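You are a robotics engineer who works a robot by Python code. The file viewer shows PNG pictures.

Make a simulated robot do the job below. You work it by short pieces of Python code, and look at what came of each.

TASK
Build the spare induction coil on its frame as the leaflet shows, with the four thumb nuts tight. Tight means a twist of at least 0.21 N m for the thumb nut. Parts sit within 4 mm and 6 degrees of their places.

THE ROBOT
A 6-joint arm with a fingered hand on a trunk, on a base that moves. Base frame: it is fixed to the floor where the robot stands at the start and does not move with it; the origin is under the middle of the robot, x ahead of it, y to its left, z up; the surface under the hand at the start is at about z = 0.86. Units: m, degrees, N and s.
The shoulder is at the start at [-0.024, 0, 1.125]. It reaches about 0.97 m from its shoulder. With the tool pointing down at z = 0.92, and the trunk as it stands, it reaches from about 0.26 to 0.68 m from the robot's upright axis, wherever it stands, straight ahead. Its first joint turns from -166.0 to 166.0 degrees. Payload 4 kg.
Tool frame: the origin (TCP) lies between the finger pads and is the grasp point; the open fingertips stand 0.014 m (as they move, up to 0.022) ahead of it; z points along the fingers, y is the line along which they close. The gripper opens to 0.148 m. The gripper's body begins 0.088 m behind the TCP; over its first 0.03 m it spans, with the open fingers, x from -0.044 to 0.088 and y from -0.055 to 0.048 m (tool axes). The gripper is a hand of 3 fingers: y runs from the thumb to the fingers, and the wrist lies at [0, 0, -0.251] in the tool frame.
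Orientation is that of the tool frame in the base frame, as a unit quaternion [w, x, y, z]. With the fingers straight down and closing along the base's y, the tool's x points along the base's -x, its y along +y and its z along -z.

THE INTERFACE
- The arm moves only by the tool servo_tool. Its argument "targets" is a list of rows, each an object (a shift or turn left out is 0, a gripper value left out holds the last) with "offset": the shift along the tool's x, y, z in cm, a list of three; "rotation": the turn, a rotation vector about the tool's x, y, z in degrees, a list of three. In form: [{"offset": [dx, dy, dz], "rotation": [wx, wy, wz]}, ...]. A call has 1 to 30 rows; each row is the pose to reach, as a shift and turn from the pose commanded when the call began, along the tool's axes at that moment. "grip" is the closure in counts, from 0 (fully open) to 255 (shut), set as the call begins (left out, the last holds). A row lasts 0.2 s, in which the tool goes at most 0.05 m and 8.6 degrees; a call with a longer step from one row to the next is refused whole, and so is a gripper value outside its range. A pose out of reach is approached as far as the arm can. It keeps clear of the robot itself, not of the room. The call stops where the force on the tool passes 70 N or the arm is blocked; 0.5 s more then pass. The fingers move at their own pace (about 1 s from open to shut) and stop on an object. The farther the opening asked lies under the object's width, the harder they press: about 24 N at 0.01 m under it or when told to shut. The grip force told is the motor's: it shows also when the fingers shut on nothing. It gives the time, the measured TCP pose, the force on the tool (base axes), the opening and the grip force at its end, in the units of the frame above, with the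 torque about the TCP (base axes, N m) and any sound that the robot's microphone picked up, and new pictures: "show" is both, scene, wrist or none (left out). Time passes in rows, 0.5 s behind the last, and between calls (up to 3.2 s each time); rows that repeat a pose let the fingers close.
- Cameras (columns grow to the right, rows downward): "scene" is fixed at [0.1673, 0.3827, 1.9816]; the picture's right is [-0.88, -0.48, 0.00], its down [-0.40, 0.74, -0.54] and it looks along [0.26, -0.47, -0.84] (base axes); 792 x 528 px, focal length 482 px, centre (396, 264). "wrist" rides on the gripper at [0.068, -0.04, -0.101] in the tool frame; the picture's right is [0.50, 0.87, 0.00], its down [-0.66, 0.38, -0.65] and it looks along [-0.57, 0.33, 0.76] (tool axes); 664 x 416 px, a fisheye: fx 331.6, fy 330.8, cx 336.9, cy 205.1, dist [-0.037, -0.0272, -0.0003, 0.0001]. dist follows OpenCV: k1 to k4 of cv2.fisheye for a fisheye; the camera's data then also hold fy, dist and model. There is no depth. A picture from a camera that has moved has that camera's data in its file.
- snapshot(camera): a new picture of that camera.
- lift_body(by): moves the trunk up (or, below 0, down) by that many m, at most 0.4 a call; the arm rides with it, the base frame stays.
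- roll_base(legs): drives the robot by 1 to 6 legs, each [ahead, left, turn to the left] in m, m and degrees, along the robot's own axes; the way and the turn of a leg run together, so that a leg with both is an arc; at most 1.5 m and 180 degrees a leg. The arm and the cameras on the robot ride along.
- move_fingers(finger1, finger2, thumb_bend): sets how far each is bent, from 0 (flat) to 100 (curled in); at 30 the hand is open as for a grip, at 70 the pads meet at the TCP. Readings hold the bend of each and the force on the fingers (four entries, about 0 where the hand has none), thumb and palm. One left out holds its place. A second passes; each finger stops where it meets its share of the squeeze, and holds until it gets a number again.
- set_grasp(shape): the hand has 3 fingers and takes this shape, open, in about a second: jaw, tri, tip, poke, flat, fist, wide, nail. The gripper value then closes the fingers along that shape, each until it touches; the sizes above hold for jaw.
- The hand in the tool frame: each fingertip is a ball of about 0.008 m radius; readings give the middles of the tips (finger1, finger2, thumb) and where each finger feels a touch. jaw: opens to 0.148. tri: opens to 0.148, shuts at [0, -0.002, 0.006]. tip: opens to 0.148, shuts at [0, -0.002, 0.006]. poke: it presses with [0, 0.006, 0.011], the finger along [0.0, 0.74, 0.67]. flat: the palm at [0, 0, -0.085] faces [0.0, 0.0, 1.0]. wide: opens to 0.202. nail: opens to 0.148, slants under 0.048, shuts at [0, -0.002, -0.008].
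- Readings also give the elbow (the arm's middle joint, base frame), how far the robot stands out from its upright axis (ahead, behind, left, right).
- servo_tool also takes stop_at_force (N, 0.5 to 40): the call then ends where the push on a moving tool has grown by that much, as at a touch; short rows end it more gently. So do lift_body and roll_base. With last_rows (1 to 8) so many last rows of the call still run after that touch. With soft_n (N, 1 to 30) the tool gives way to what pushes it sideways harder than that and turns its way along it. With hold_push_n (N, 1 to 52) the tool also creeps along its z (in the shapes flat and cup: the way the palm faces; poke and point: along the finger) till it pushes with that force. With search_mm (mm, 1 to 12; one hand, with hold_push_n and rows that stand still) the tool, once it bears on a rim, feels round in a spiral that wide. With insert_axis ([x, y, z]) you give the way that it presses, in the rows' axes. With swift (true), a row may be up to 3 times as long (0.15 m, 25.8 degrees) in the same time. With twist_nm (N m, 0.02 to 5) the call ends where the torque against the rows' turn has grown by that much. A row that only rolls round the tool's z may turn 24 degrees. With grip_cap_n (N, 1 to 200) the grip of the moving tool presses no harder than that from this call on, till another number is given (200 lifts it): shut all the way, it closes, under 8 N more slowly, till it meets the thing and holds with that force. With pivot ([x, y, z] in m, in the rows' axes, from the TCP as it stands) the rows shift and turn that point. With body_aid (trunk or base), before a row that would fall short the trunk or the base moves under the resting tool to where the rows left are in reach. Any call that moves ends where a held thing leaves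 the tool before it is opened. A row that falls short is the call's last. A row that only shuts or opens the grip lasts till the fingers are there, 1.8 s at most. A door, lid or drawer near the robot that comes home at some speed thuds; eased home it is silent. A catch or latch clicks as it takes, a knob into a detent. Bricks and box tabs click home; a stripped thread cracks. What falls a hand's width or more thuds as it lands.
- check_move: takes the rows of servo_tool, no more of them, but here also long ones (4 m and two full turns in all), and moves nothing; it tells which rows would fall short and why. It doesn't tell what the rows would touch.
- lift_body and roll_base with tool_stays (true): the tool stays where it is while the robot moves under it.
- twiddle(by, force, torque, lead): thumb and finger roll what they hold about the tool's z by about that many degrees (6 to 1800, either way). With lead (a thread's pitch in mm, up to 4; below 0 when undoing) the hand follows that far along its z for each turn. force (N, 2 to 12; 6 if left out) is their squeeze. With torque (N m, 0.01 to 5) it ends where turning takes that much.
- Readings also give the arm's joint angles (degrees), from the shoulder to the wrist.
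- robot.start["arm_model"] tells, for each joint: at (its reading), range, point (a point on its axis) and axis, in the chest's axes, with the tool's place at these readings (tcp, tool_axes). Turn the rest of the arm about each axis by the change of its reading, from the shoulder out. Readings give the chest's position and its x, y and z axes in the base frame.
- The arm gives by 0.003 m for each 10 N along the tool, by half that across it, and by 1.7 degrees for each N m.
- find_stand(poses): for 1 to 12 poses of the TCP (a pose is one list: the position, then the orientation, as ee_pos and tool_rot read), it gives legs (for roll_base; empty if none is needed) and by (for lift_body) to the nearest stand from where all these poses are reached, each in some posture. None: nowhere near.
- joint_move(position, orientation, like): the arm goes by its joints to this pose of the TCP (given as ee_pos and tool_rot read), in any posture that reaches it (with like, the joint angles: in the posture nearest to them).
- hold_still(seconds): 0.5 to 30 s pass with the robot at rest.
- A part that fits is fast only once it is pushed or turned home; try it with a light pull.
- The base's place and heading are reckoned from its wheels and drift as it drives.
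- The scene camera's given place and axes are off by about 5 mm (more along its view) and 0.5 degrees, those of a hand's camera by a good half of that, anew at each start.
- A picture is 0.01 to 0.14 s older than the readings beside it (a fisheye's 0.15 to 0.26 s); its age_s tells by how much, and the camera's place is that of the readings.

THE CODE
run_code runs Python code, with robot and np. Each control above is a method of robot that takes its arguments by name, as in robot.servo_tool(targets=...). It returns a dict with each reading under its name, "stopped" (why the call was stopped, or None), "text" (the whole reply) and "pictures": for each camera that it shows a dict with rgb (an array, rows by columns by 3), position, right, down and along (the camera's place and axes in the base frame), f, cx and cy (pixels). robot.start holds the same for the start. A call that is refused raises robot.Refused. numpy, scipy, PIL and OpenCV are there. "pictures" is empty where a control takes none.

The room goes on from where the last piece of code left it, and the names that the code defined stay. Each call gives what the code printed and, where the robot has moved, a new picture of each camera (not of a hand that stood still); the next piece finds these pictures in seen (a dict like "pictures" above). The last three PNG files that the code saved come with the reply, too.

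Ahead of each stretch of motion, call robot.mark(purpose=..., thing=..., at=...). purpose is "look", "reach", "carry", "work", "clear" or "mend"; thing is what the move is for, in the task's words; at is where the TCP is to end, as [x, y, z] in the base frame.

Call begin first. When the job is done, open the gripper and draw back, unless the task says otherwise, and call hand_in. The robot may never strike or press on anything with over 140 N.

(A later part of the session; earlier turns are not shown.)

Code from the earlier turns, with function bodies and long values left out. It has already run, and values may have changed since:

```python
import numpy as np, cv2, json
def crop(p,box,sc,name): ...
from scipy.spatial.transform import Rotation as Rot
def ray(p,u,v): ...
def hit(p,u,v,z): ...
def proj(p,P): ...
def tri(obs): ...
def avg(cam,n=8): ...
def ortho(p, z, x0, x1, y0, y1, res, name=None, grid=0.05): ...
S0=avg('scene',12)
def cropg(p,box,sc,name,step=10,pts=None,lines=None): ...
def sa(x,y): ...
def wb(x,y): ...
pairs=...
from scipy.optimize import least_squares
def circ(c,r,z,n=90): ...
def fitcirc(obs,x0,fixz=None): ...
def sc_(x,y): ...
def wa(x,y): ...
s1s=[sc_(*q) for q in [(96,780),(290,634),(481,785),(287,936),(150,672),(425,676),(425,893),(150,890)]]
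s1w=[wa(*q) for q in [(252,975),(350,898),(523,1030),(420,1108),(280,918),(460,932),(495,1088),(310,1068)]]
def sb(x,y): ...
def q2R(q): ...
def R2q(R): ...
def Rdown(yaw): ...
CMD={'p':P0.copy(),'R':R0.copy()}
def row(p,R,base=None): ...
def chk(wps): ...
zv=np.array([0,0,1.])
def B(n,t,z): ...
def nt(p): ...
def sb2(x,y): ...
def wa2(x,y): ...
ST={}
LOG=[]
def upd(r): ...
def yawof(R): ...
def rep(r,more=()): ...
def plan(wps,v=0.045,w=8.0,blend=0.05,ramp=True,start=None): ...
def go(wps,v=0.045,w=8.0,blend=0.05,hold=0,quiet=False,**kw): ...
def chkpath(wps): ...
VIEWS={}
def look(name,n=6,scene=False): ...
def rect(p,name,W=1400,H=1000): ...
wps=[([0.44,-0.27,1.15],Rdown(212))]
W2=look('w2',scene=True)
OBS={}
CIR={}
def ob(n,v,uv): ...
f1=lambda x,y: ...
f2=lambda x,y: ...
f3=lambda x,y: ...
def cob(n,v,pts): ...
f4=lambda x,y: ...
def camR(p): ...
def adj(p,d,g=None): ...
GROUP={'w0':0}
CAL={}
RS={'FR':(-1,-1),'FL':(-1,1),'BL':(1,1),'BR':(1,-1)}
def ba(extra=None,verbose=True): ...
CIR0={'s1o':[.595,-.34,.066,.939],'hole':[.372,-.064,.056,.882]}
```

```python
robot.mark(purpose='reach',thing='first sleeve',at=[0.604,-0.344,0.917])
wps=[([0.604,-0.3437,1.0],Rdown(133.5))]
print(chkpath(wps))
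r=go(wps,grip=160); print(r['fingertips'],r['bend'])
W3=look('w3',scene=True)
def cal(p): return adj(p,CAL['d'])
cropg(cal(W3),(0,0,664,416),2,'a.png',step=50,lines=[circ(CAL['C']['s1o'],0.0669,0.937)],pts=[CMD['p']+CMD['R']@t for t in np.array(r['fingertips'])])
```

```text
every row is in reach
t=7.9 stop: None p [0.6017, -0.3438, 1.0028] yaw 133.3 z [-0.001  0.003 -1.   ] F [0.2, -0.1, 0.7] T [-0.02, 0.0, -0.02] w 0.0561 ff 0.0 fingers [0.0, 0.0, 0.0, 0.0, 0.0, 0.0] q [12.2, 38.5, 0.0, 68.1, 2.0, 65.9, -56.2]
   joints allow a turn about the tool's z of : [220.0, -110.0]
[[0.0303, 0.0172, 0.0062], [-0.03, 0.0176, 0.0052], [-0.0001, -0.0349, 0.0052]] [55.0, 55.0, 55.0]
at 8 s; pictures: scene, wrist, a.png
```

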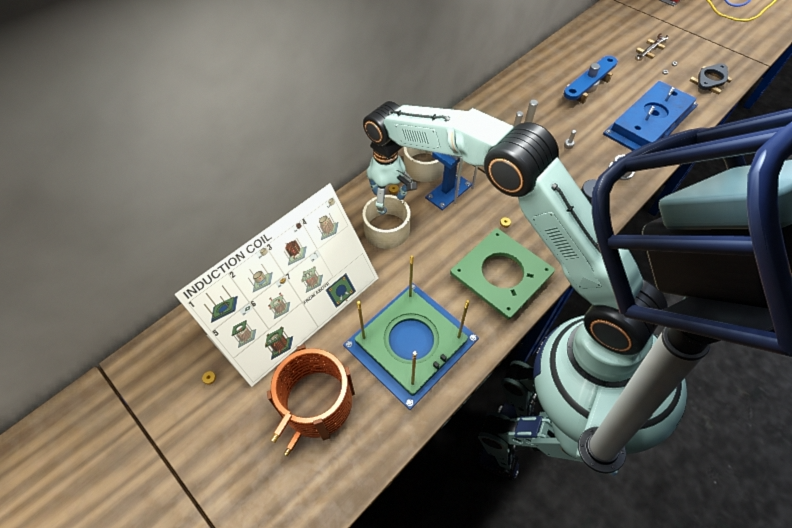

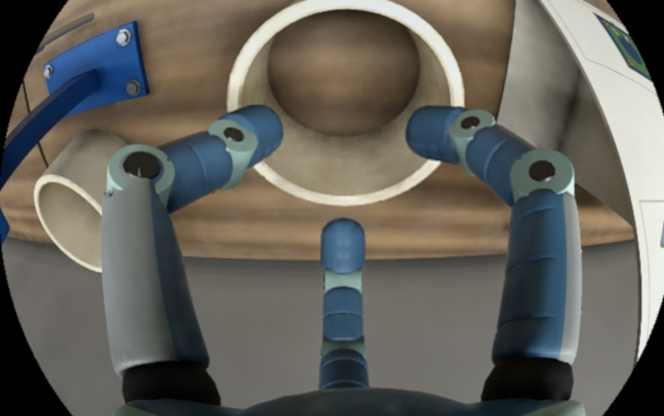

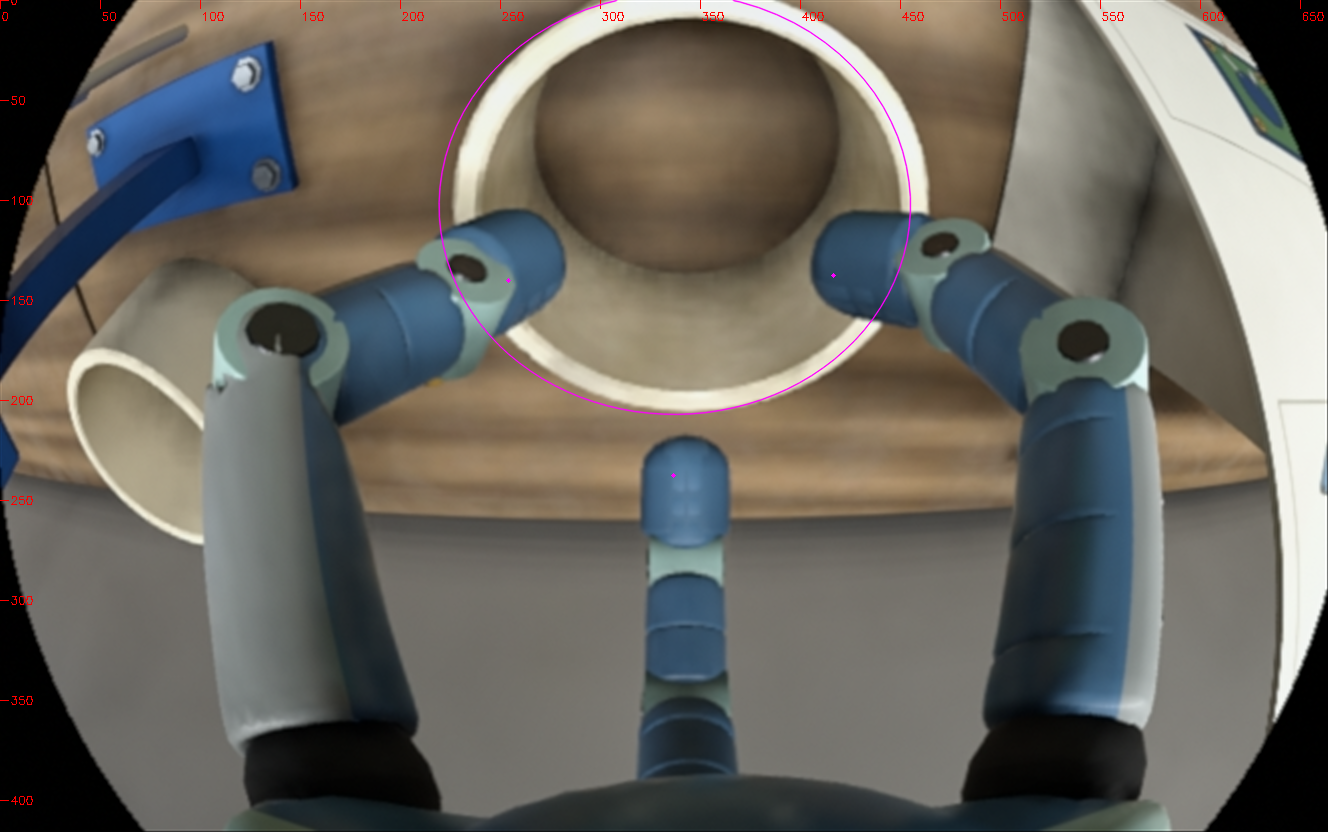

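```python
from scipy.ndimage import map_coordinates, gaussian_filter
def edgepts(p,c,r,z,sign,search=4,n=48,chan=None,arc=(0,360),minmag=6,mask=None):
    g=p['rgb'].astype(float); g=g.mean(2) if chan is None else g@np.array(chan,float)
    g=gaussian_filter(g,0.6); out=[]
    for a in np.radians(np.linspace(arc[0],arc[1],n,endpoint=False)):
        d=np.array([np.cos(a),np.sin(a),0]); q=np.array([c[0],c[1],z])+r*d
        u=proj(p,q); tt=proj(p,q+1e-3*np.array([-d[1],d[0],0]))-u; tt/=np.linalg.norm(tt); nn=np.array([tt[1],-tt[0]])
        if nn@(proj(p,q+1e-3*d)-u)<0: nn=-nn
        ss=np.arange(-search,search+.01,0.2); U=u+ss[:,None]*nn
        if U.min()<1 or U[:,0].max()>g.shape[1]-2 or U[:,1].max()>g.shape[0]-2: continue
        if mask is not None and mask[U[:,1].astype(int),U[:,0].astype(int)].any(): continue
        pr=np.mean([map_coordinates(g,[U[:,1]+k*tt[1],U[:,0]+k*tt[0]],order=3,prefilter=False) for k in(-1,0,1)],0); gr=sign*np.gradient(pr,ss); i=gr.argmax()
        if gr[i]<minmag or i<2 or i>len(ss)-3: continue
        w=np.clip(gr-0.6*gr[i],0,None); w[np.abs(ss-ss[i])>2]=0
        out.append(tuple(u+(w@ss/w.sum())*nn))
    return out
def fmask(p,d=4):
    g=p['rgb'].astype(int); m=((g[...,2]>g[...,0]+12)&(g[...,2]>g[...,1]-12)).astype(np.uint8)
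    return cv2.dilate(m,np.ones((2*d+1,2*d+1),np.uint8))>0
f5=lambda x,y:(x/2,y/2)
cob('s1o','w3',[f5(*q) for q in [(453,195),(929,190),(690,412),(535,45),(850,42),(560,375),(830,372)]])
TIPU=[('w3',1,343.0),('w2',1,341.2)]
def extra(cams,P,C,fr,x):
    o=[]
    for v,i,u in TIPU:
        p=VIEWS[v]; o.append([(proj(adj(p,x[:6]),p['tp']+p['tR']@p['tips'][i])[0]-u)/0.8])
    return o
ba(extra,False)
for v in ('s','w0','w1','w2','w3'):
    c=CAL['C']['s1o']; pts=edgepts(CAL['cams'][v],c,c[2],c[3],-1,search=2.5,n=24,mask=fmask(VIEWS[v]),minmag=10); cob('s1o',v,pts); print(v,len(pts))
ba(extra)
c=CAL['C']['s1o']
cropg(CAL['cams']['w3'],(0,0,664,416),2,'a.png',step=50,lines=[circ(c,c[2],c[3]),circ(c,0.056,0.86)],pts=[CMD['p']+CMD['R']@t for t in np.array(r['fingertips'])]);
```

```text
cost 42.2 n 227 wrist d mm [-3.   3.5  3.1] +- [0.8 2.9 3.2] deg [-0.15 -0.04 -0.19] scene [-1.5 -2.   0.3] [ 0.19 -0.41 -0.01] stand [[-0.0017  0.0004  0.0003]]
frame [ 0.3812 -0.064  -0.2735  0.0825  0.8875  1.0729] deg -15.67 +- [1.1 1.  2.8 0.2 4.5 4.3]
{('rodFL_top', 'w0'): [-0.1, -1.0], ('rodBL_top', 'w1'): [0.4, 1.3], ('rodBR_top', 'w1'): [0.4, 1.5], ('s1o', 'w2'): [-0.4, 0.1, 0.0, -0.3, -1.0, -0.4, -1.2], ('s1o', 'w3'): [1.6, 0.0, 0.2, -0.4, 0.1, -0.7, 0.0], ('hole', 'w1'): [0.1, 0.0, -0.3, -1.6]}
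s 24
w0 24
w1 24
w2 18
w3 15
cost 42.5 n 298 wrist d mm [-2.1  4.3  3. ] +- [0.7 3.  3.3] deg [-0.12 -0.06 -0.17] scene [-0.8 -2.   0.8] [ 0.2  -0.42  0.03] stand [[-0.0012  0.0002  0.0005]]
frame [ 0.3807 -0.064  -0.2739  0.0823  0.889   1.0741] deg -15.70 +- [1.1 1.  2.7 0.2 4.6 4.4]
screwFR [ 0.2496 -0.1457  0.8693]
screwFL [0.3116 0.0748 0.8698]
screwBR [ 0.4503 -0.2025  0.8705]
pegR [ 0.2884 -0.0515  0.9028]
pegL [ 0.2958 -0.0271  0.9032]
plateBL [ 0.3601 -0.2957  0.8925]
plateBR [ 0.3156 -0.4538  0.8927]
plateFL [ 0.2015 -0.2513  0.8927]
nutA [ 0.3152 -0.5226  0.8752]
nutB [ 0.6615 -0.4789  0.8742]
screwBL [0.5128 0.0186 0.8696]
plateFR [ 0.1571 -0.4091  0.8932]
nutC [ 0.8178 -0.1869  0.8701]
s1o [ 0.6069 -0.3403  0.0666  0.9384]
hole [ 0.3807 -0.064   0.0558  0.8816]
{('rodBL_top', 'w1'): [0.4, 1.3], ('rodBR_top', 'w1'): [0.4, 1.5], ('hole', 'w1'): [0.1, 0.0, -0.3, -1.6]}
at 8 s; pictures: a.png
```

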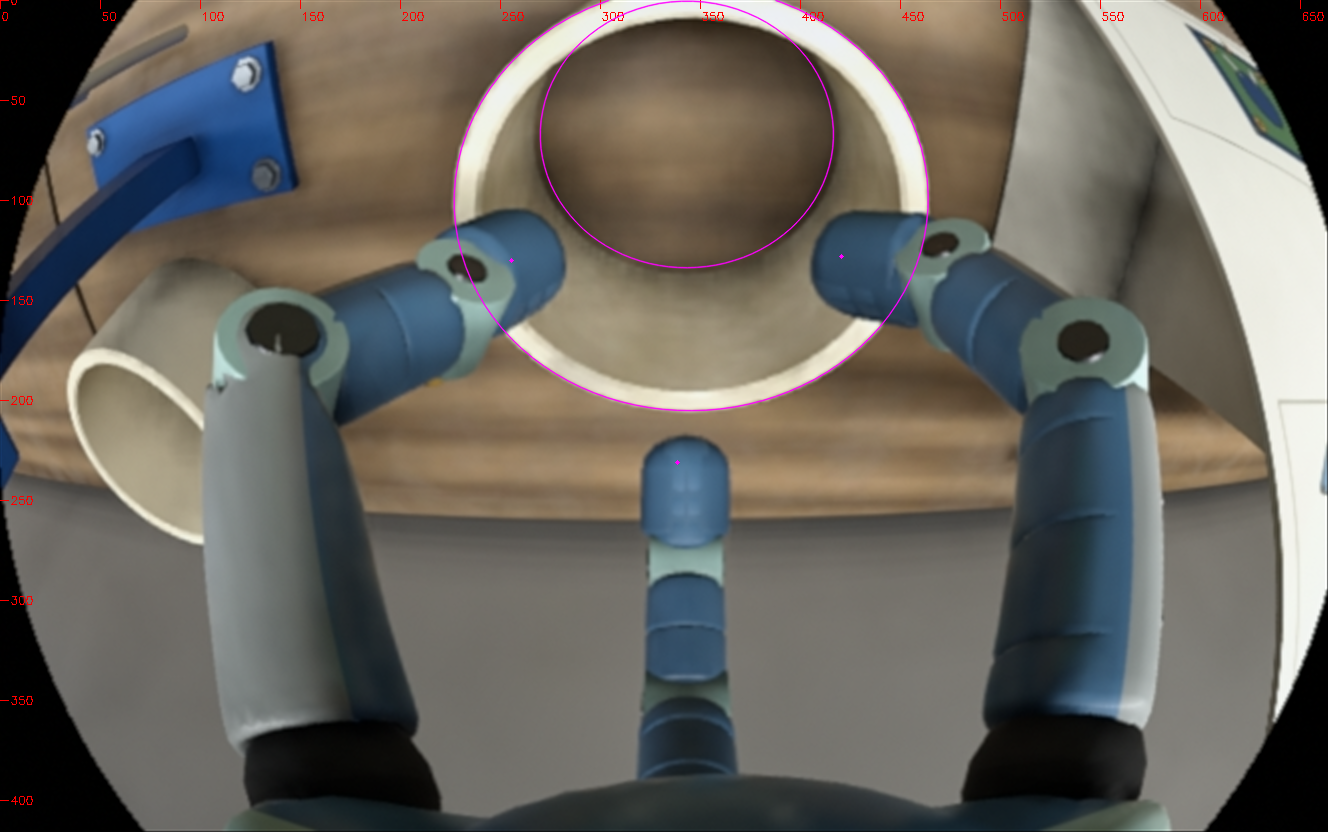

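```python
for i in range(2):
    r=robot.snapshot(camera='wrist'); print(r['text']); print(r['pictures']['wrist']['position'])
for v in ('w0','w1','w2','w3'):
    p=VIEWS[v]; print(v,np.round(p['tR'].T@(p['position']-p['tp']),4),np.round(p['tR'].T@camR(p),4).tolist())
```

```text
taken
[ 0.5273 -0.3203  1.1029]
taken
[ 0.5273 -0.3203  1.1029]
w0 [ 0.0663 -0.0382 -0.1022] [[0.5017, -0.6544, -0.5656], [0.865, 0.379, 0.3287], [-0.0007, -0.6542, 0.7563]]
w1 [ 0.0692 -0.0378 -0.1012] [[0.5003, -0.655, -0.5662], [0.8658, 0.3792, 0.3264], [0.0009, -0.6535, 0.7568]]
w2 [ 0.068  -0.0405 -0.1016] [[0.5006, -0.6546, -0.5665], [0.8657, 0.3787, 0.3273], [0.0002, -0.6543, 0.7562]]
w3 [ 0.0684 -0.0379 -0.1   ] [[0.4992, -0.6546, -0.5675], [0.8665, 0.3746, 0.3301], [-0.0035, -0.6565, 0.7543]]
at 8 s; pictures: none, as the robot has not moved
```

```python
MT=np.array([0.0684,-0.0395,-0.1012])
a_=np.arctan2(0.6542,0.7563); rr=np.array([0.5,np.sqrt(3)/2,0]); hh=np.array([-np.sqrt(3)/2,0.5,0])
MR=np.stack([rr,np.cos(a_)*hh-np.sin(a_)*zv,np.sin(a_)*hh+np.cos(a_)*zv],1)
def toolof(p):
    U,_,Vt=np.linalg.svd(camR(p)); R=U@Vt@MR.T; return p['position']-R@MT,R
for v in ('w0','w1','w2','w3'):
    p=VIEWS[v]; tp,tR=toolof(p); print(v,np.round(tp,4),p['tp'],np.round(yawof(tR),2),np.round(tR[:,2],4)); p['tp'],p['tR']=tp,tR
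def upd(r):
    if 'ee_pos' in r:
        ST.update({k:v for k,v in r.items() if k not in('pictures',)})
        p=robot.snapshot(camera='wrist')['pictures']['wrist']; CMD['p'],CMD['R']=toolof(p)
        LOG.append((r['time'],np.array(r['ee_pos']),CMD['p'].copy()))
    return r
def rep(r,more=()):
    R=CMD['R']
    print('t=%.1f'%r['time'],'stop:',r.get('stopped'),'read',r['ee_pos'],'cam',np.round(CMD['p'],4),'yaw %.2f'%yawof(R),'z',np.round(R[:,2],4),'F',r['ft_force'],'T',r['torque'],'w',r['width'],'ff',r['finger_force'],'fingers',r.get('finger forces'),'q',r['joint angles'])
    for k in r:
        if k not in ('stopped','text','time','ee_pos','tool_rot','ft_force','torque','width','finger_force','shape','bend','finger forces','fingertips','joint angles','elbow','trunk travel left (down, up)','robot x, y, heading','stands out','chest position','chest axes','pictures',"joints allow a turn about the tool's z of") or k in more: print('  ',k,':',r[k])
CMD['p'],CMD['R']=VIEWS['w3']['tp'].copy(),VIEWS['w3']['tR'].copy()
ba(extra)
```

```text
w0 [ 0.1466 -0.3124  1.3033] [ 0.1446 -0.3139  1.3023] 180.0 [-3.e-04  6.e-04 -1.e+00]
w1 [ 0.1584 -0.5288  1.3023] [ 0.1592 -0.5304  1.3024] 180.02 [-3.0e-04 -1.2e-03 -1.0e+00]
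w2 [ 0.4405 -0.2695  1.151 ] [ 0.4397 -0.2688  1.1506] 212.09 [-0.0022  0.0014 -1.    ]
w3 [ 0.6032 -0.3425  1.0018] [ 0.6017 -0.3438  1.0028] 133.28 [ 0.0029  0.0051 -1.    ]
cost 37.5 n 298 wrist d mm [-2.3  4.1  3.3] +- [0.4 3.  3.4] deg [-0.12 -0.08 -0.13] scene [-1.3 -2.1  1.3] [ 0.2  -0.4   0.06] stand [[-0.0012  0.0004  0.0007]]
frame [ 0.3811 -0.0641 -0.2746  0.0823  0.8888  1.0739] deg -15.74 +- [1.  0.9 2.7 0.2 4.7 4.6]
screwFR [ 0.2499 -0.1457  0.8691]
screwFL [0.312  0.0748 0.8696]
screwBR [ 0.4505 -0.2026  0.8702]
pegR [ 0.2888 -0.0516  0.9026]
pegL [ 0.2961 -0.0271  0.9029]
plateBL [ 0.3603 -0.2958  0.8922]
plateBR [ 0.3157 -0.4538  0.8924]
plateFL [ 0.2017 -0.2512  0.8924]
nutA [ 0.3153 -0.5226  0.8748]
nutB [ 0.6615 -0.4791  0.8739]
screwBL [0.5131 0.0184 0.8693]
plateFR [ 0.1573 -0.409   0.8929]
nutC [ 0.8179 -0.1873  0.8698]
s1o [ 0.607  -0.3406  0.0666  0.9381]
hole [ 0.3811 -0.0641  0.0558  0.8814]
{('rodBL_top', 'w1'): [0.4, 1.3], ('rodBR_top', 'w1'): [0.4, 1.5], ('hole', 'w1'): [0.1, 0.0, -0.3, -1.6]}
at 8 s; pictures: none, as the robot has not moved
```

```python
r=upd(robot.move_fingers(finger1=0,finger2=0,thumb_bend=0)); rep(r); print(r['fingertips'],r['bend'],np.hypot(*np.array(r['fingertips'])[:,:2].T))
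```

```text
t=9.2 stop: None read [0.6024, -0.3445, 1.0032] cam [ 0.6038 -0.3427  1.0016] yaw 133.40 z [ 0.0039  0.0048 -1.    ] F [-0.6, 0.3, 0.1] T [0.03, 0.0, -0.01] w 0.1474 ff 0.0 fingers [0.0, 0.0, 0.0, 0.0, 0.0, 0.1] q [12.2, 38.5, 0.0, 68.1, 2.0, 65.8, -56.3]
   mean force : [-0.02, -0.19, -0.03]
[[0.0811, 0.0471, -0.0036], [-0.0806, 0.0467, -0.003], [-0.0002, -0.0938, -0.0037]] [21.0, 20.0, 32.0] [0.09378497 0.09315176 0.09380021]
at 9 s; pictures: scene, wrist
```

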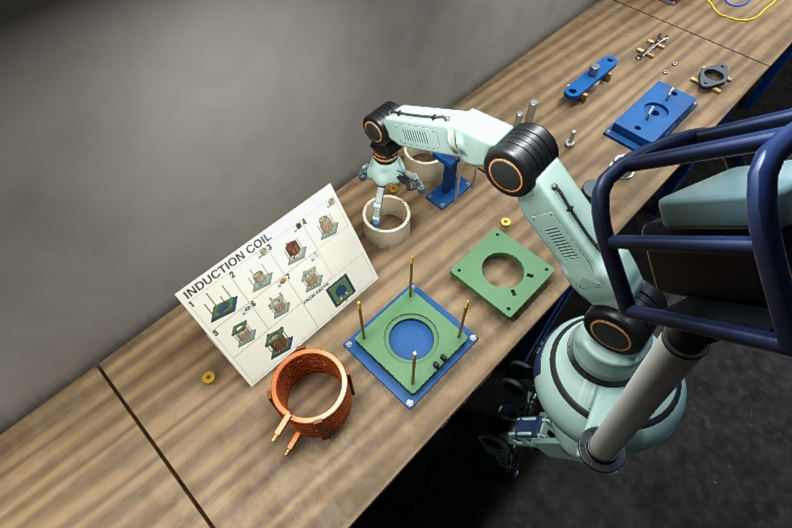

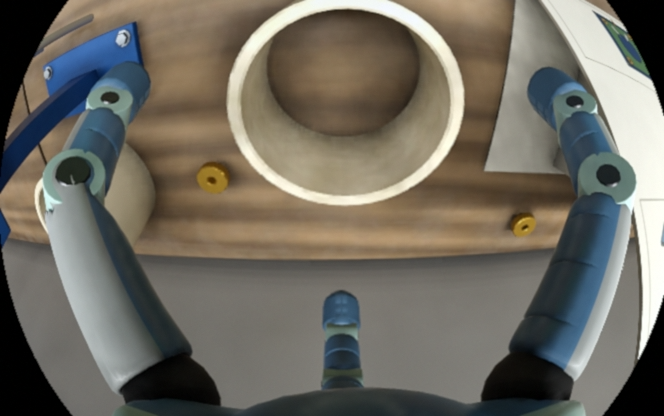

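```python
def look(name,n=6,scene=False):
    p=avg('wrist',n); p['tp'],p['tR']=toolof(p); p['tips']=np.array(ST['fingertips']); VIEWS[name]=p
    if scene: VIEWS[name+'_s']=avg('scene',n)
    return p
W4=look('w4')
def intool(p,d=None):
    q=adj(p,CAL['d'] if d is None else d); R=p['tR']; q['position']=R.T@(q['position']-p['tp'])
    for k in('right','down','along'): q[k]=R.T@q[k]
    return q
def joint(p,uv,ang,side,hw=0.009):
    q=intool(p); e=np.array([np.cos(ang),np.sin(ang),0]); m=np.array([-e[1],e[0],0])
    if m@q['position']<0: m=-m
    d=ray(q,*uv); X=q['position']+d*(hw-m@q['position'])/(m@d); return np.round([X@e,X[2]],4)
for nm,p,L in [('open',W2,[(118,165),(138,94.5),(574.5,170),(549,99.5)]),('r35',W3,[(141,164),(233.5,134),(542,171),(470,122)]),('now',W4,[(73,171.5),(109,97),(608,174),(574,101)])]:
    print(nm,'thumb PIP,DIP',joint(p,L[0],-np.pi/2,0),joint(p,L[1],-np.pi/2,0,0.008),'f1',joint(p,L[2],np.pi/6,0),joint(p,L[3],np.pi/6,0,0.008),'tips',[np.round([np.hypot(*t[:2]),t[2]],4) for t in p['tips'][[2,0]]])
cropg(W4,(30,0,250,210),5.5,'a.png'); cropg(W4,(440,0,664,260),4.5,'b.png');
```

```text
open thumb PIP,DIP [ 0.0651 -0.0493] [ 0.0774 -0.0178] f1 [ 0.0656 -0.0508] [ 0.0771 -0.0191] tips [array([0.0818, 0.0053]), array([0.0827, 0.0058])]
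r35 thumb PIP,DIP [ 0.0602 -0.0458] [ 0.043 -0.017] f1 [ 0.058  -0.0465] [ 0.0494 -0.0135] tips [array([0.0349, 0.0052]), array([0.0348, 0.0062])]
now thumb PIP,DIP [ 0.0741 -0.0572] [ 0.0847 -0.025 ] f1 [ 0.073  -0.0566] [ 0.0839 -0.0249] tips [array([ 0.0938, -0.0037]), array([ 0.0938, -0.0036])]
at 9 s; pictures: a.png, b.png
```

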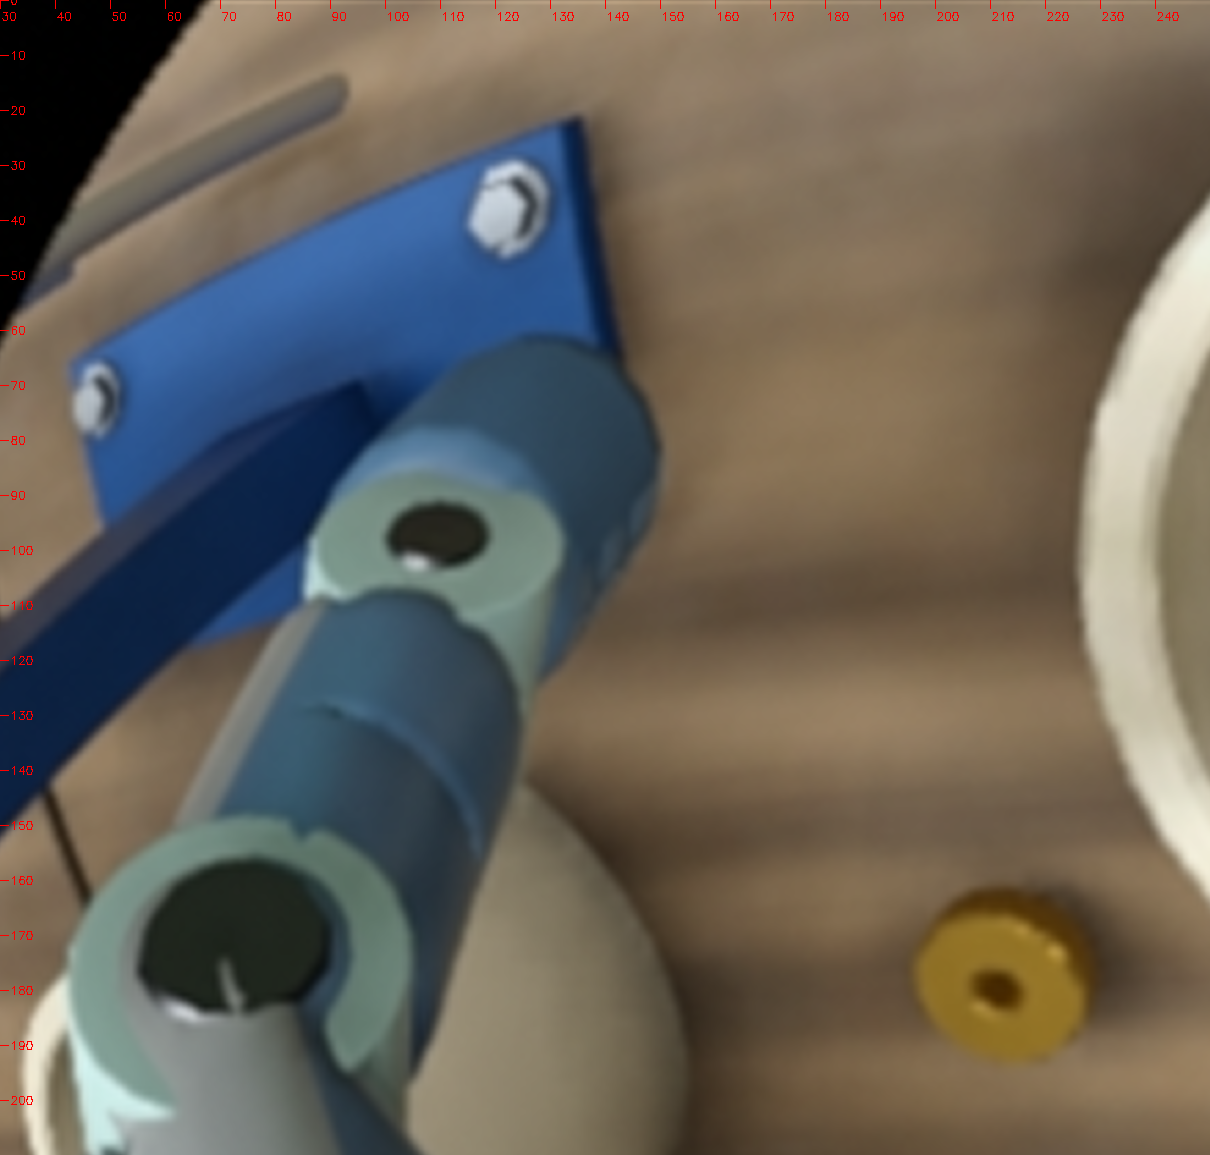

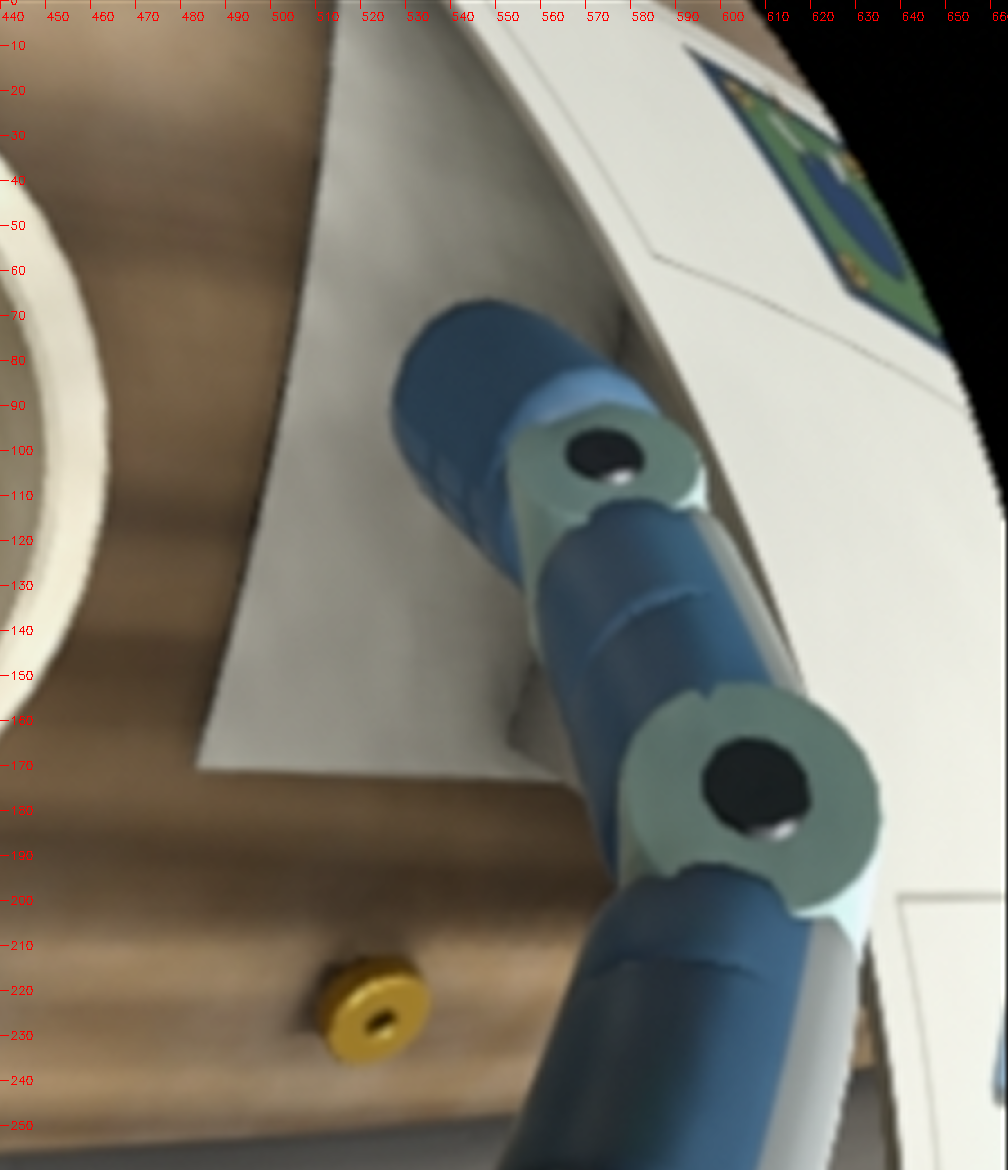

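```python
ob('nutB','w4',(30+997/5.5,990/5.5)); ob('nutC','w4',(440+381/4.5,1023/4.5))
c=CAL['C']['s1o']; cob('s1o','w4',edgepts(cal(W4),c,c[2],c[3],-1,search=3,n=24,minmag=10))
ba(extra,False); print(CAL['P']['nutB'],CAL['P']['nutC'],CAL['C']['s1o'])
c=CAL['C']['s1o']; Rs=Rdown(133.5)
r=go([([c[0],c[1],0.99],Rs),([c[0],c[1],0.923],Rs)],v=0.014,blend=0.005,grip=215); print(r['fingertips'])
r=go([(CMD['p'],CMD['R'])],grip=60,hold=3); print(r['fingertips'],np.hypot(*np.array(r['fingertips'])[:,:2].T),r['bend'])
```

```text
cost 40.7 n 329 wrist d mm [-2.2  4.3  3.2] +- [0.4 3.  3.4] deg [-0.12 -0.1  -0.16] scene [-1.4 -2.1  1.6] [ 0.22 -0.39  0.07] stand [[-0.0012  0.0007  0.    ]]
frame [ 0.3811 -0.0643 -0.2747  0.0823  0.8892  1.0743] deg -15.74 +- [1.  0.9 2.7 0.2 4.6 4.5]
{('rodBL_top', 'w1'): [0.4, 1.3], ('rodBR_top', 'w1'): [0.4, 1.5], ('hole', 'w1'): [0.1, 0.0, -0.3, -1.6]}
[ 0.66069721 -0.47922209  0.87597887] [ 0.80881746 -0.19041064  0.87956095] [ 0.60703564 -0.34070584  0.06654158  0.93857184]
t=11.1 stop: None read [0.6065, -0.3433, 0.922] cam [ 0.6068 -0.3427  0.9211] yaw 133.50 z [ 0.0014 -0.0088 -1.    ] F [1.2, 2.3, 1.2] T [0.0, -0.04, 0.07] w 0.0465 ff 0.1 fingers [0.0, 2.2, 0.0, 0.0, 0.1, 0.0] q [11.7, 44.4, 0.0, 70.7, 1.3, 57.3, -55.7]
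   touch : [None, [-0.0371, 0.0176, 0.0062], None]
[[0.0185, 0.0114, 0.0065], [-0.0356, 0.0224, 0.0055], [0.0003, -0.0315, 0.0057]]
t=13.2 stop: None read [0.6055, -0.3446, 0.921] cam [ 0.6063 -0.3434  0.9225] yaw 133.58 z [-0.     -0.0086 -1.    ] F [-0.5, -0.9, -0.2] T [0.01, -0.03, 0.03] w 0.1104 ff 0.0 fingers [0.0, 0.0, 0.1, 0.1, 0.1, 0.0] q [11.7, 44.5, 0.0, 70.6, 1.3, 57.4, -55.8]
   mean force : [0.37, 0.14, -0.01]
[[0.0558, 0.0319, 0.0061], [-0.0557, 0.0323, 0.0059], [0.0002, -0.0639, 0.006]] [0.0642748  0.06438773 0.06390031] [40.0, 39.0, 41.0]
at 13 s; pictures: scene, wrist
```

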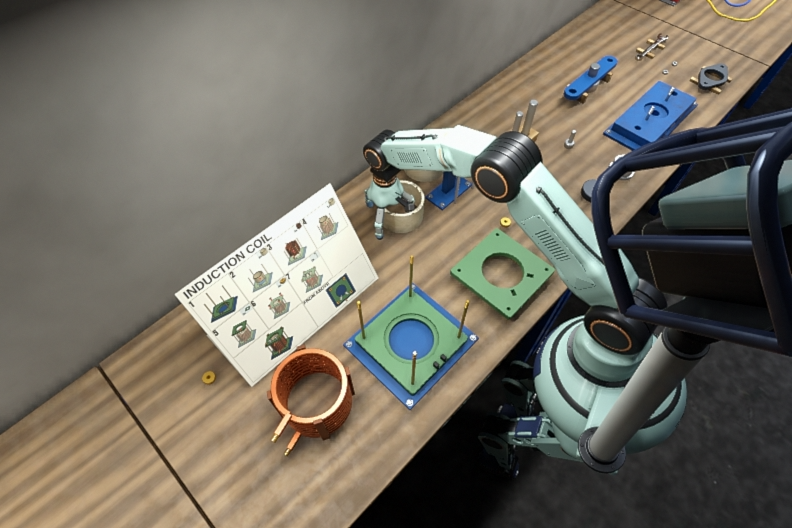

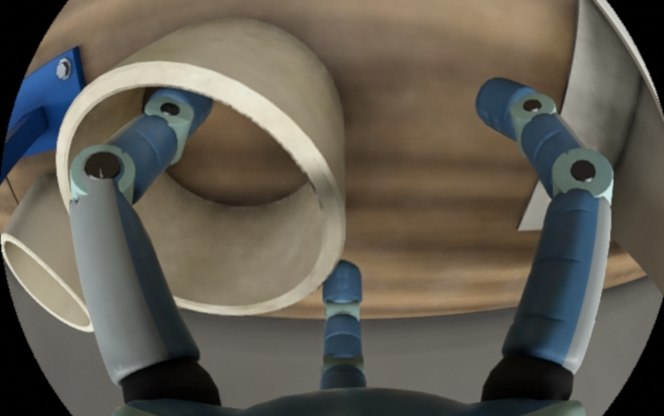

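```python
W5=look('w5',scene=True); q=cal(W5)
pts=[(57,160),(150,61),(344,235),(245,315),(80,92),(250,97),(318,158),(310,295)]
print(fitcirc([(q,pts)],[.56,-.39,.066,.938],fixz=0.9386))
c,_=fitcirc([(q,pts)],[.56,-.39,.066,.938],fixz=0.9386)
e=edgepts(q,c,0.0665,0.9386,-1,search=4,mask=fmask(W5),minmag=6); c,sd=fitcirc([(q,e)],c,fixz=0.9386); print(c,sd,len(e))
cropg(q,(0,0,664,416),2,'a.png',step=50,lines=[circ(c,0.0665,0.9386),circ(c,0.0665,0.86)])
cropg(adj(VIEWS['w5_s'],CAL['ds']),(340,130,500,270),7,'b.png',lines=[circ(c,0.0665,0.9386),circ(c,0.0665,0.86)]);
```

```text
(array([ 0.5999, -0.4123,  0.0682,  0.938 ]), np.float64(0.74))
[ 0.6001 -0.4133  0.0679  0.938 ] 0.12 17
at 13 s; pictures: a.png, b.png
```

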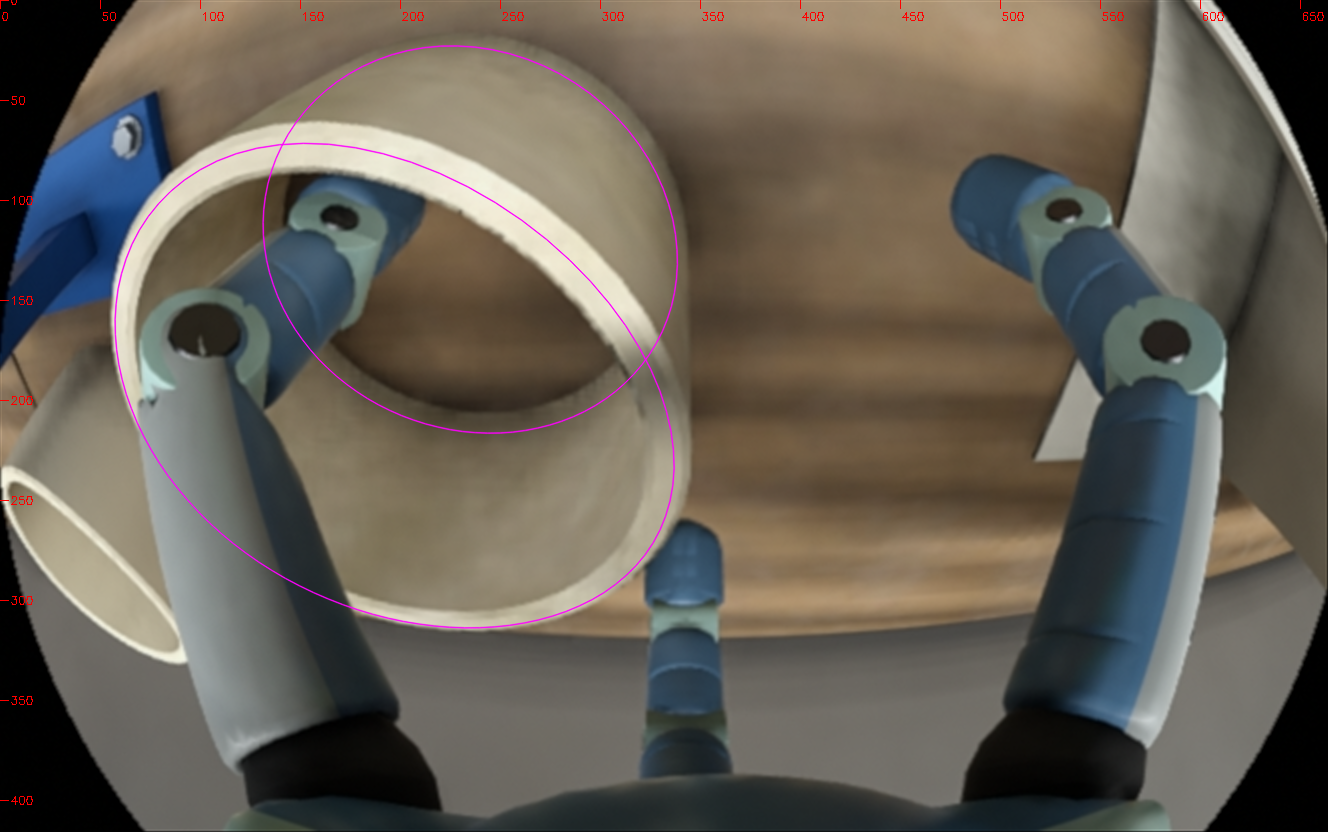

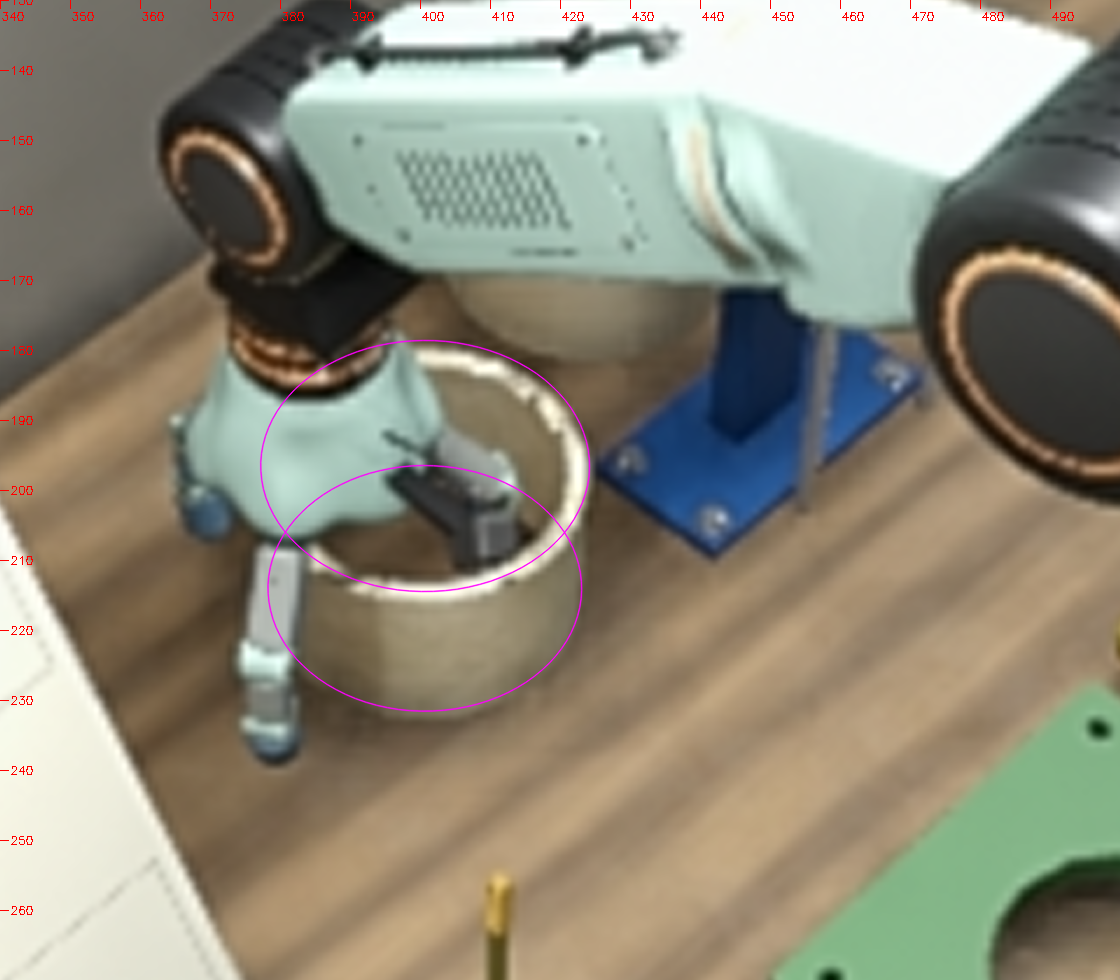

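```python
cams=CAL['cams']
for nm,a,b in [('topFL',sc_(803,404),f4(675,740)),('topBL',sc_(655,303),f4(537,852)),('topBR',sc_(928,90),f4(131,590)),('topFR',sc_(1074,187),f4(233,450))]:
    P,e=tri([(cams['s'],*a),(cams['w1'],*b)]); print(nm,np.round(P,4),nt(P),e)
robot.mark(purpose='mend',thing='first sleeve',at=[0.599,-0.412,0.923])
p=CMD['p'].copy()
r=go([([p[0],p[1],0.968],Rs)],v=0.025,quiet=True)
r=go([([0.599,-0.412,0.966],Rs)],v=0.015,grip=215); print(r['fingertips'],np.hypot(*np.array(r['fingertips'])[:,:2].T))
W6=look('w6'); q=cal(W6)
e=edgepts(q,[.599,-.412],0.0665,0.9386,-1,search=9,mask=fmask(W6),minmag=8); c,sd=fitcirc([(q,e)],c,fixz=0.9386); print(c,sd,len(e))
cropg(q,(0,0,664,416),2,'a.png',step=50,lines=[circ(c,c[2],0.9386)]);
```

```text
topFL [ 0.487  -0.4783  1.0565] [ 0.6    -0.3256  1.0565] [array([-0., -0.]), array([ 0., -0.])]
topBL [ 0.5508 -0.4963  1.0583] [ 0.6662 -0.3253  1.0583] [array([-0.1, -0.5]), array([ 0.6, -0.5])]
topBR [ 0.5114 -0.6307  1.0604] [ 0.6655 -0.4653  1.0604] [array([0. , 0.1]), array([-0.1,  0.1])]
topFR [ 0.449  -0.6138  1.0576] [ 0.6008 -0.4663  1.0576] [array([-0. , -0.1]), array([ 0.1, -0.1])]
t=15.9 stop: None read [0.5985, -0.4145, 0.9659] cam [ 0.5988 -0.4137  0.965 ] yaw 133.56 z [ 0.0042  0.0043 -1.    ] F [-0.1, 0.0, -0.1] T [-0.01, 0.04, -0.02] w 0.0266 ff 2.7 fingers [0.0, 0.0, 0.0, 0.0, 0.0, 0.0] q [18.5, 43.4, 0.0, 65.4, 3.0, 64.0, -63.2]
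[[0.018, 0.0115, 0.0058], [-0.0185, 0.0118, 0.0051], [-0.0002, -0.0218, 0.0059]] [0.02136001 0.02194288 0.02180092]
[ 0.5974 -0.4091  0.0666  0.938 ] 0.15 26
at 16 s; pictures: scene, wrist, a.png
```

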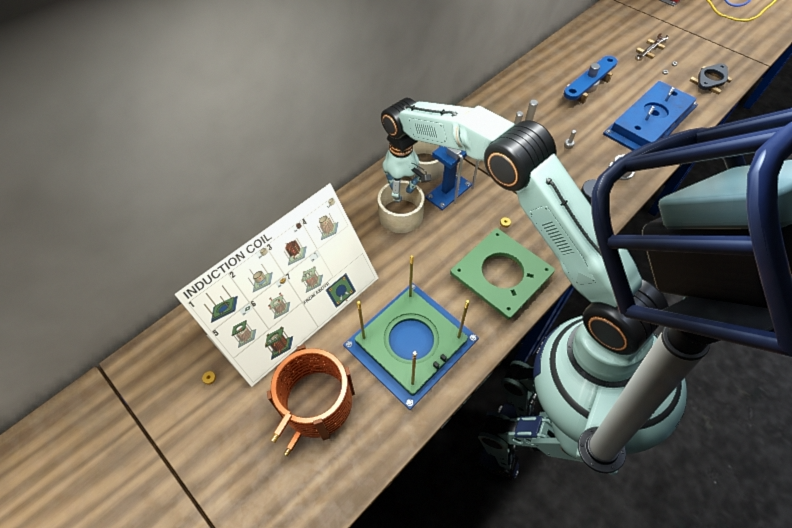

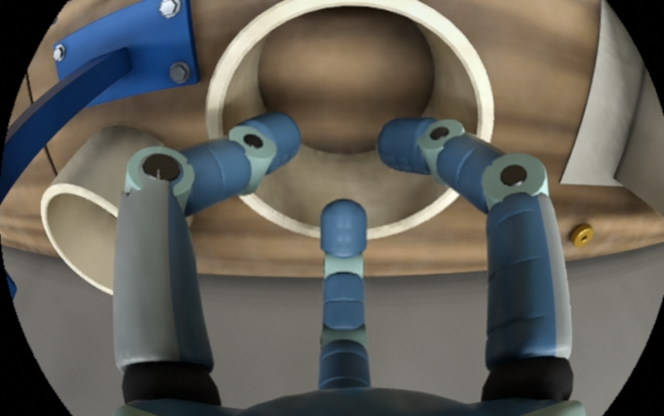

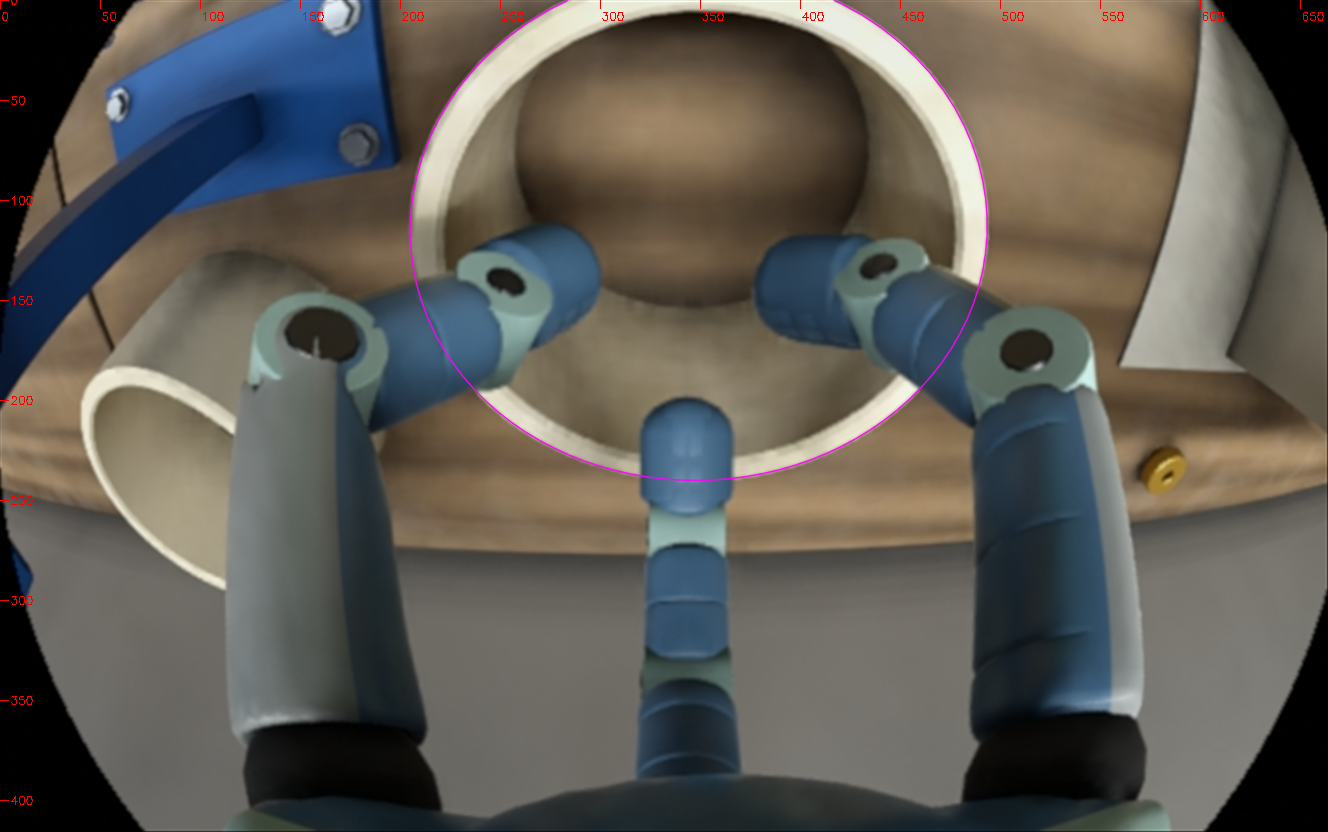

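```python
MEAS={'p':CMD['p'].copy(),'R':CMD['R'].copy()}
def upd(r,aim=None,k=0.5):
    if 'ee_pos' in r:
        ST.update({k_:v for k_,v in r.items() if k_ not in('pictures',)})
        p=robot.snapshot(camera='wrist')['pictures']['wrist']; MEAS['p'],MEAS['R']=toolof(p)
        if aim is None or r.get('stopped'): CMD['p'],CMD['R']=MEAS['p'].copy(),MEAS['R'].copy()
        else:
            CMD['p']=aim[0]+k*(MEAS['p']-aim[0]); CMD['R']=aim[1]@Rot.from_rotvec(k*Rot.from_matrix(aim[1].T@MEAS['R']).as_rotvec()).as_matrix()
        LOG.append((r['time'],np.array(r['ee_pos']),MEAS['p'].copy(),None if aim is None else aim[0]))
    return r
def rad(r=None): return np.round(np.hypot(*np.array((r or ST)['fingertips'])[:,:2].T),4)
def rep(r,more=()):
    R=MEAS['R']
    print('t=%.1f'%r['time'],'stop:',r.get('stopped'),'read',r['ee_pos'],'cam',np.round(MEAS['p'],4),'yaw %.2f'%yawof(R),'z',np.round(R[:,2],4),'F',r['ft_force'],'T',r['torque'],'w',r['width'],'ff',r['finger_force'],'fingers',r.get('finger forces'),'rad',rad(r),'q',r['joint angles'])
    for k in r:
        if k not in ('stopped','text','time','ee_pos','tool_rot','ft_force','torque','width','finger_force','shape','bend','finger forces','fingertips','joint angles','elbow','trunk travel left (down, up)','robot x, y, heading','stands out','chest position','chest axes','pictures',"joints allow a turn about the tool's z of") or k in more: print('  ',k,':',r[k])
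def go(wps,v=0.045,w=8.0,blend=0.05,hold=0,quiet=False,k=0.5,**kw):
    poses=plan(wps,v,w,blend); poses+= [poses[-1]]*hold
    r=None
    while poses:
        n=len(poses) if len(poses)<=30 else min(30,(len(poses)+1)//2)
        rows=[row(p,R) for p,R in poses[:n]]; aim=poses[n-1]; poses=poses[n:]
        r=upd(robot.servo_tool(targets=rows,**kw),None if ('hold_push_n' in kw or 'soft_n' in kw) else aim,k if not poses else 0)
        if r.get('stopped'): break
    if not quiet: rep(r)
    return r
def fingers(g,hold=0,**kw):
    aim=(CMD['p'].copy(),CMD['R'].copy())
    r=upd(robot.servo_tool(targets=[{'offset':[0,0,0],'rotation':[0,0,0]}]*(1+hold),grip=g,**kw),aim,0); rep(r); return r
r=go([([0.5974,-0.4091,0.923],Rs)],v=0.015)
if max(r['finger forces'])<1.0: r=fingers(60); print(r['fingertips'])
```

```text
t=17.0 stop: None read [0.5967, -0.4081, 0.9235] cam [ 0.5986 -0.4075  0.9232] yaw 133.56 z [ 0.0027  0.0038 -1.    ] F [-0.2, -0.9, -0.2] T [0.01, 0.0, 0.0] w 0.0224 ff 0.1 fingers [0.0, 0.1, 0.0, 0.0, 0.0, 0.0] rad [0.0193 0.0187 0.0191] q [17.9, 45.9, 0.0, 67.9, 3.0, 58.9, -62.8]
t=22.2 stop: None read [0.5963, -0.4095, 0.928] cam [ 0.5971 -0.408   0.9289] yaw 133.36 z [-0.0114 -0.0155 -0.9998] F [-2.0, -2.4, 9.7] T [-0.41, 0.53, -0.02] w 0.0612 ff 0.1 fingers [43.8, 42.4, 0.0, 0.0, 50.5, 0.0] rad [0.0411 0.0404 0.0444] q [17.5, 45.9, 0.0, 67.1, 1.4, 60.2, -61.4]
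   mean force : [-0.51, -0.87, 6.62]
   touch : [[0.0513, 0.0301, -0.011], [-0.051, 0.0312, -0.0105], [0.0002, -0.0557, -0.0089]]
[[0.0355, 0.0207, 0.0094], [-0.0344, 0.0211, 0.0101], [0.0002, -0.0444, 0.0056]]
at 23 s; pictures: scene, wrist
```

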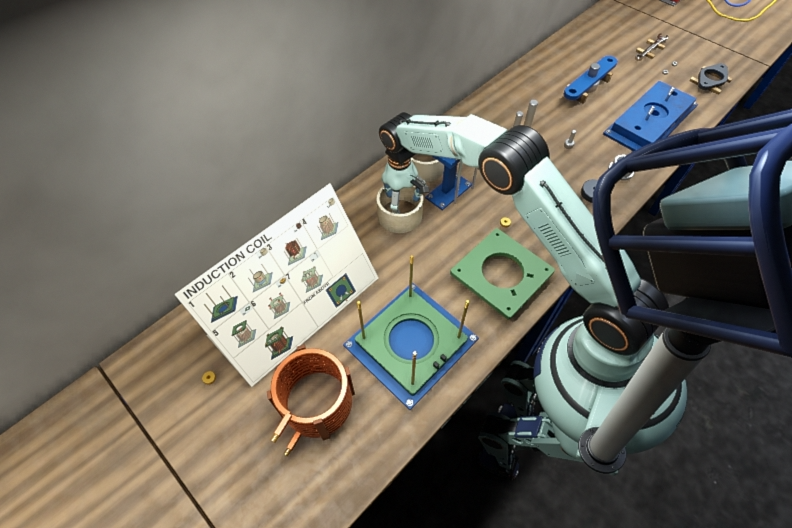

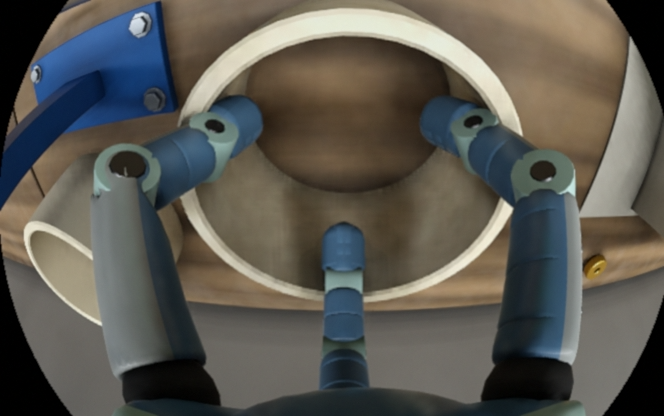

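```python
r=fingers(112); print(r['fingertips'])
```

```text
t=30.5 stop: None read [0.5972, -0.4088, 0.93] cam [ 0.5982 -0.4063  0.9294] yaw 133.32 z [-0.0037 -0.0101 -0.9999] F [-1.3, 0.5, 13.2] T [-0.22, 0.23, -0.05] w 0.0679 ff 0.0 fingers [38.3, 38.1, 0.0, 0.0, 44.4, 0.0] rad [0.0393 0.0386 0.0456] q [17.6, 45.7, 0.0, 67.3, 1.8, 59.8, -61.7]
   mean force : [-2.04, -1.16, 11.79]
   touch : [[0.0509, 0.0303, -0.0097], [-0.0506, 0.0302, -0.0099], [-0.0002, -0.0575, -0.0079]]
[[0.0345, 0.0189, 0.0072], [-0.0338, 0.0187, 0.0068], [0.0001, -0.0456, 0.0057]]
at 31 s; pictures: scene, wrist
```

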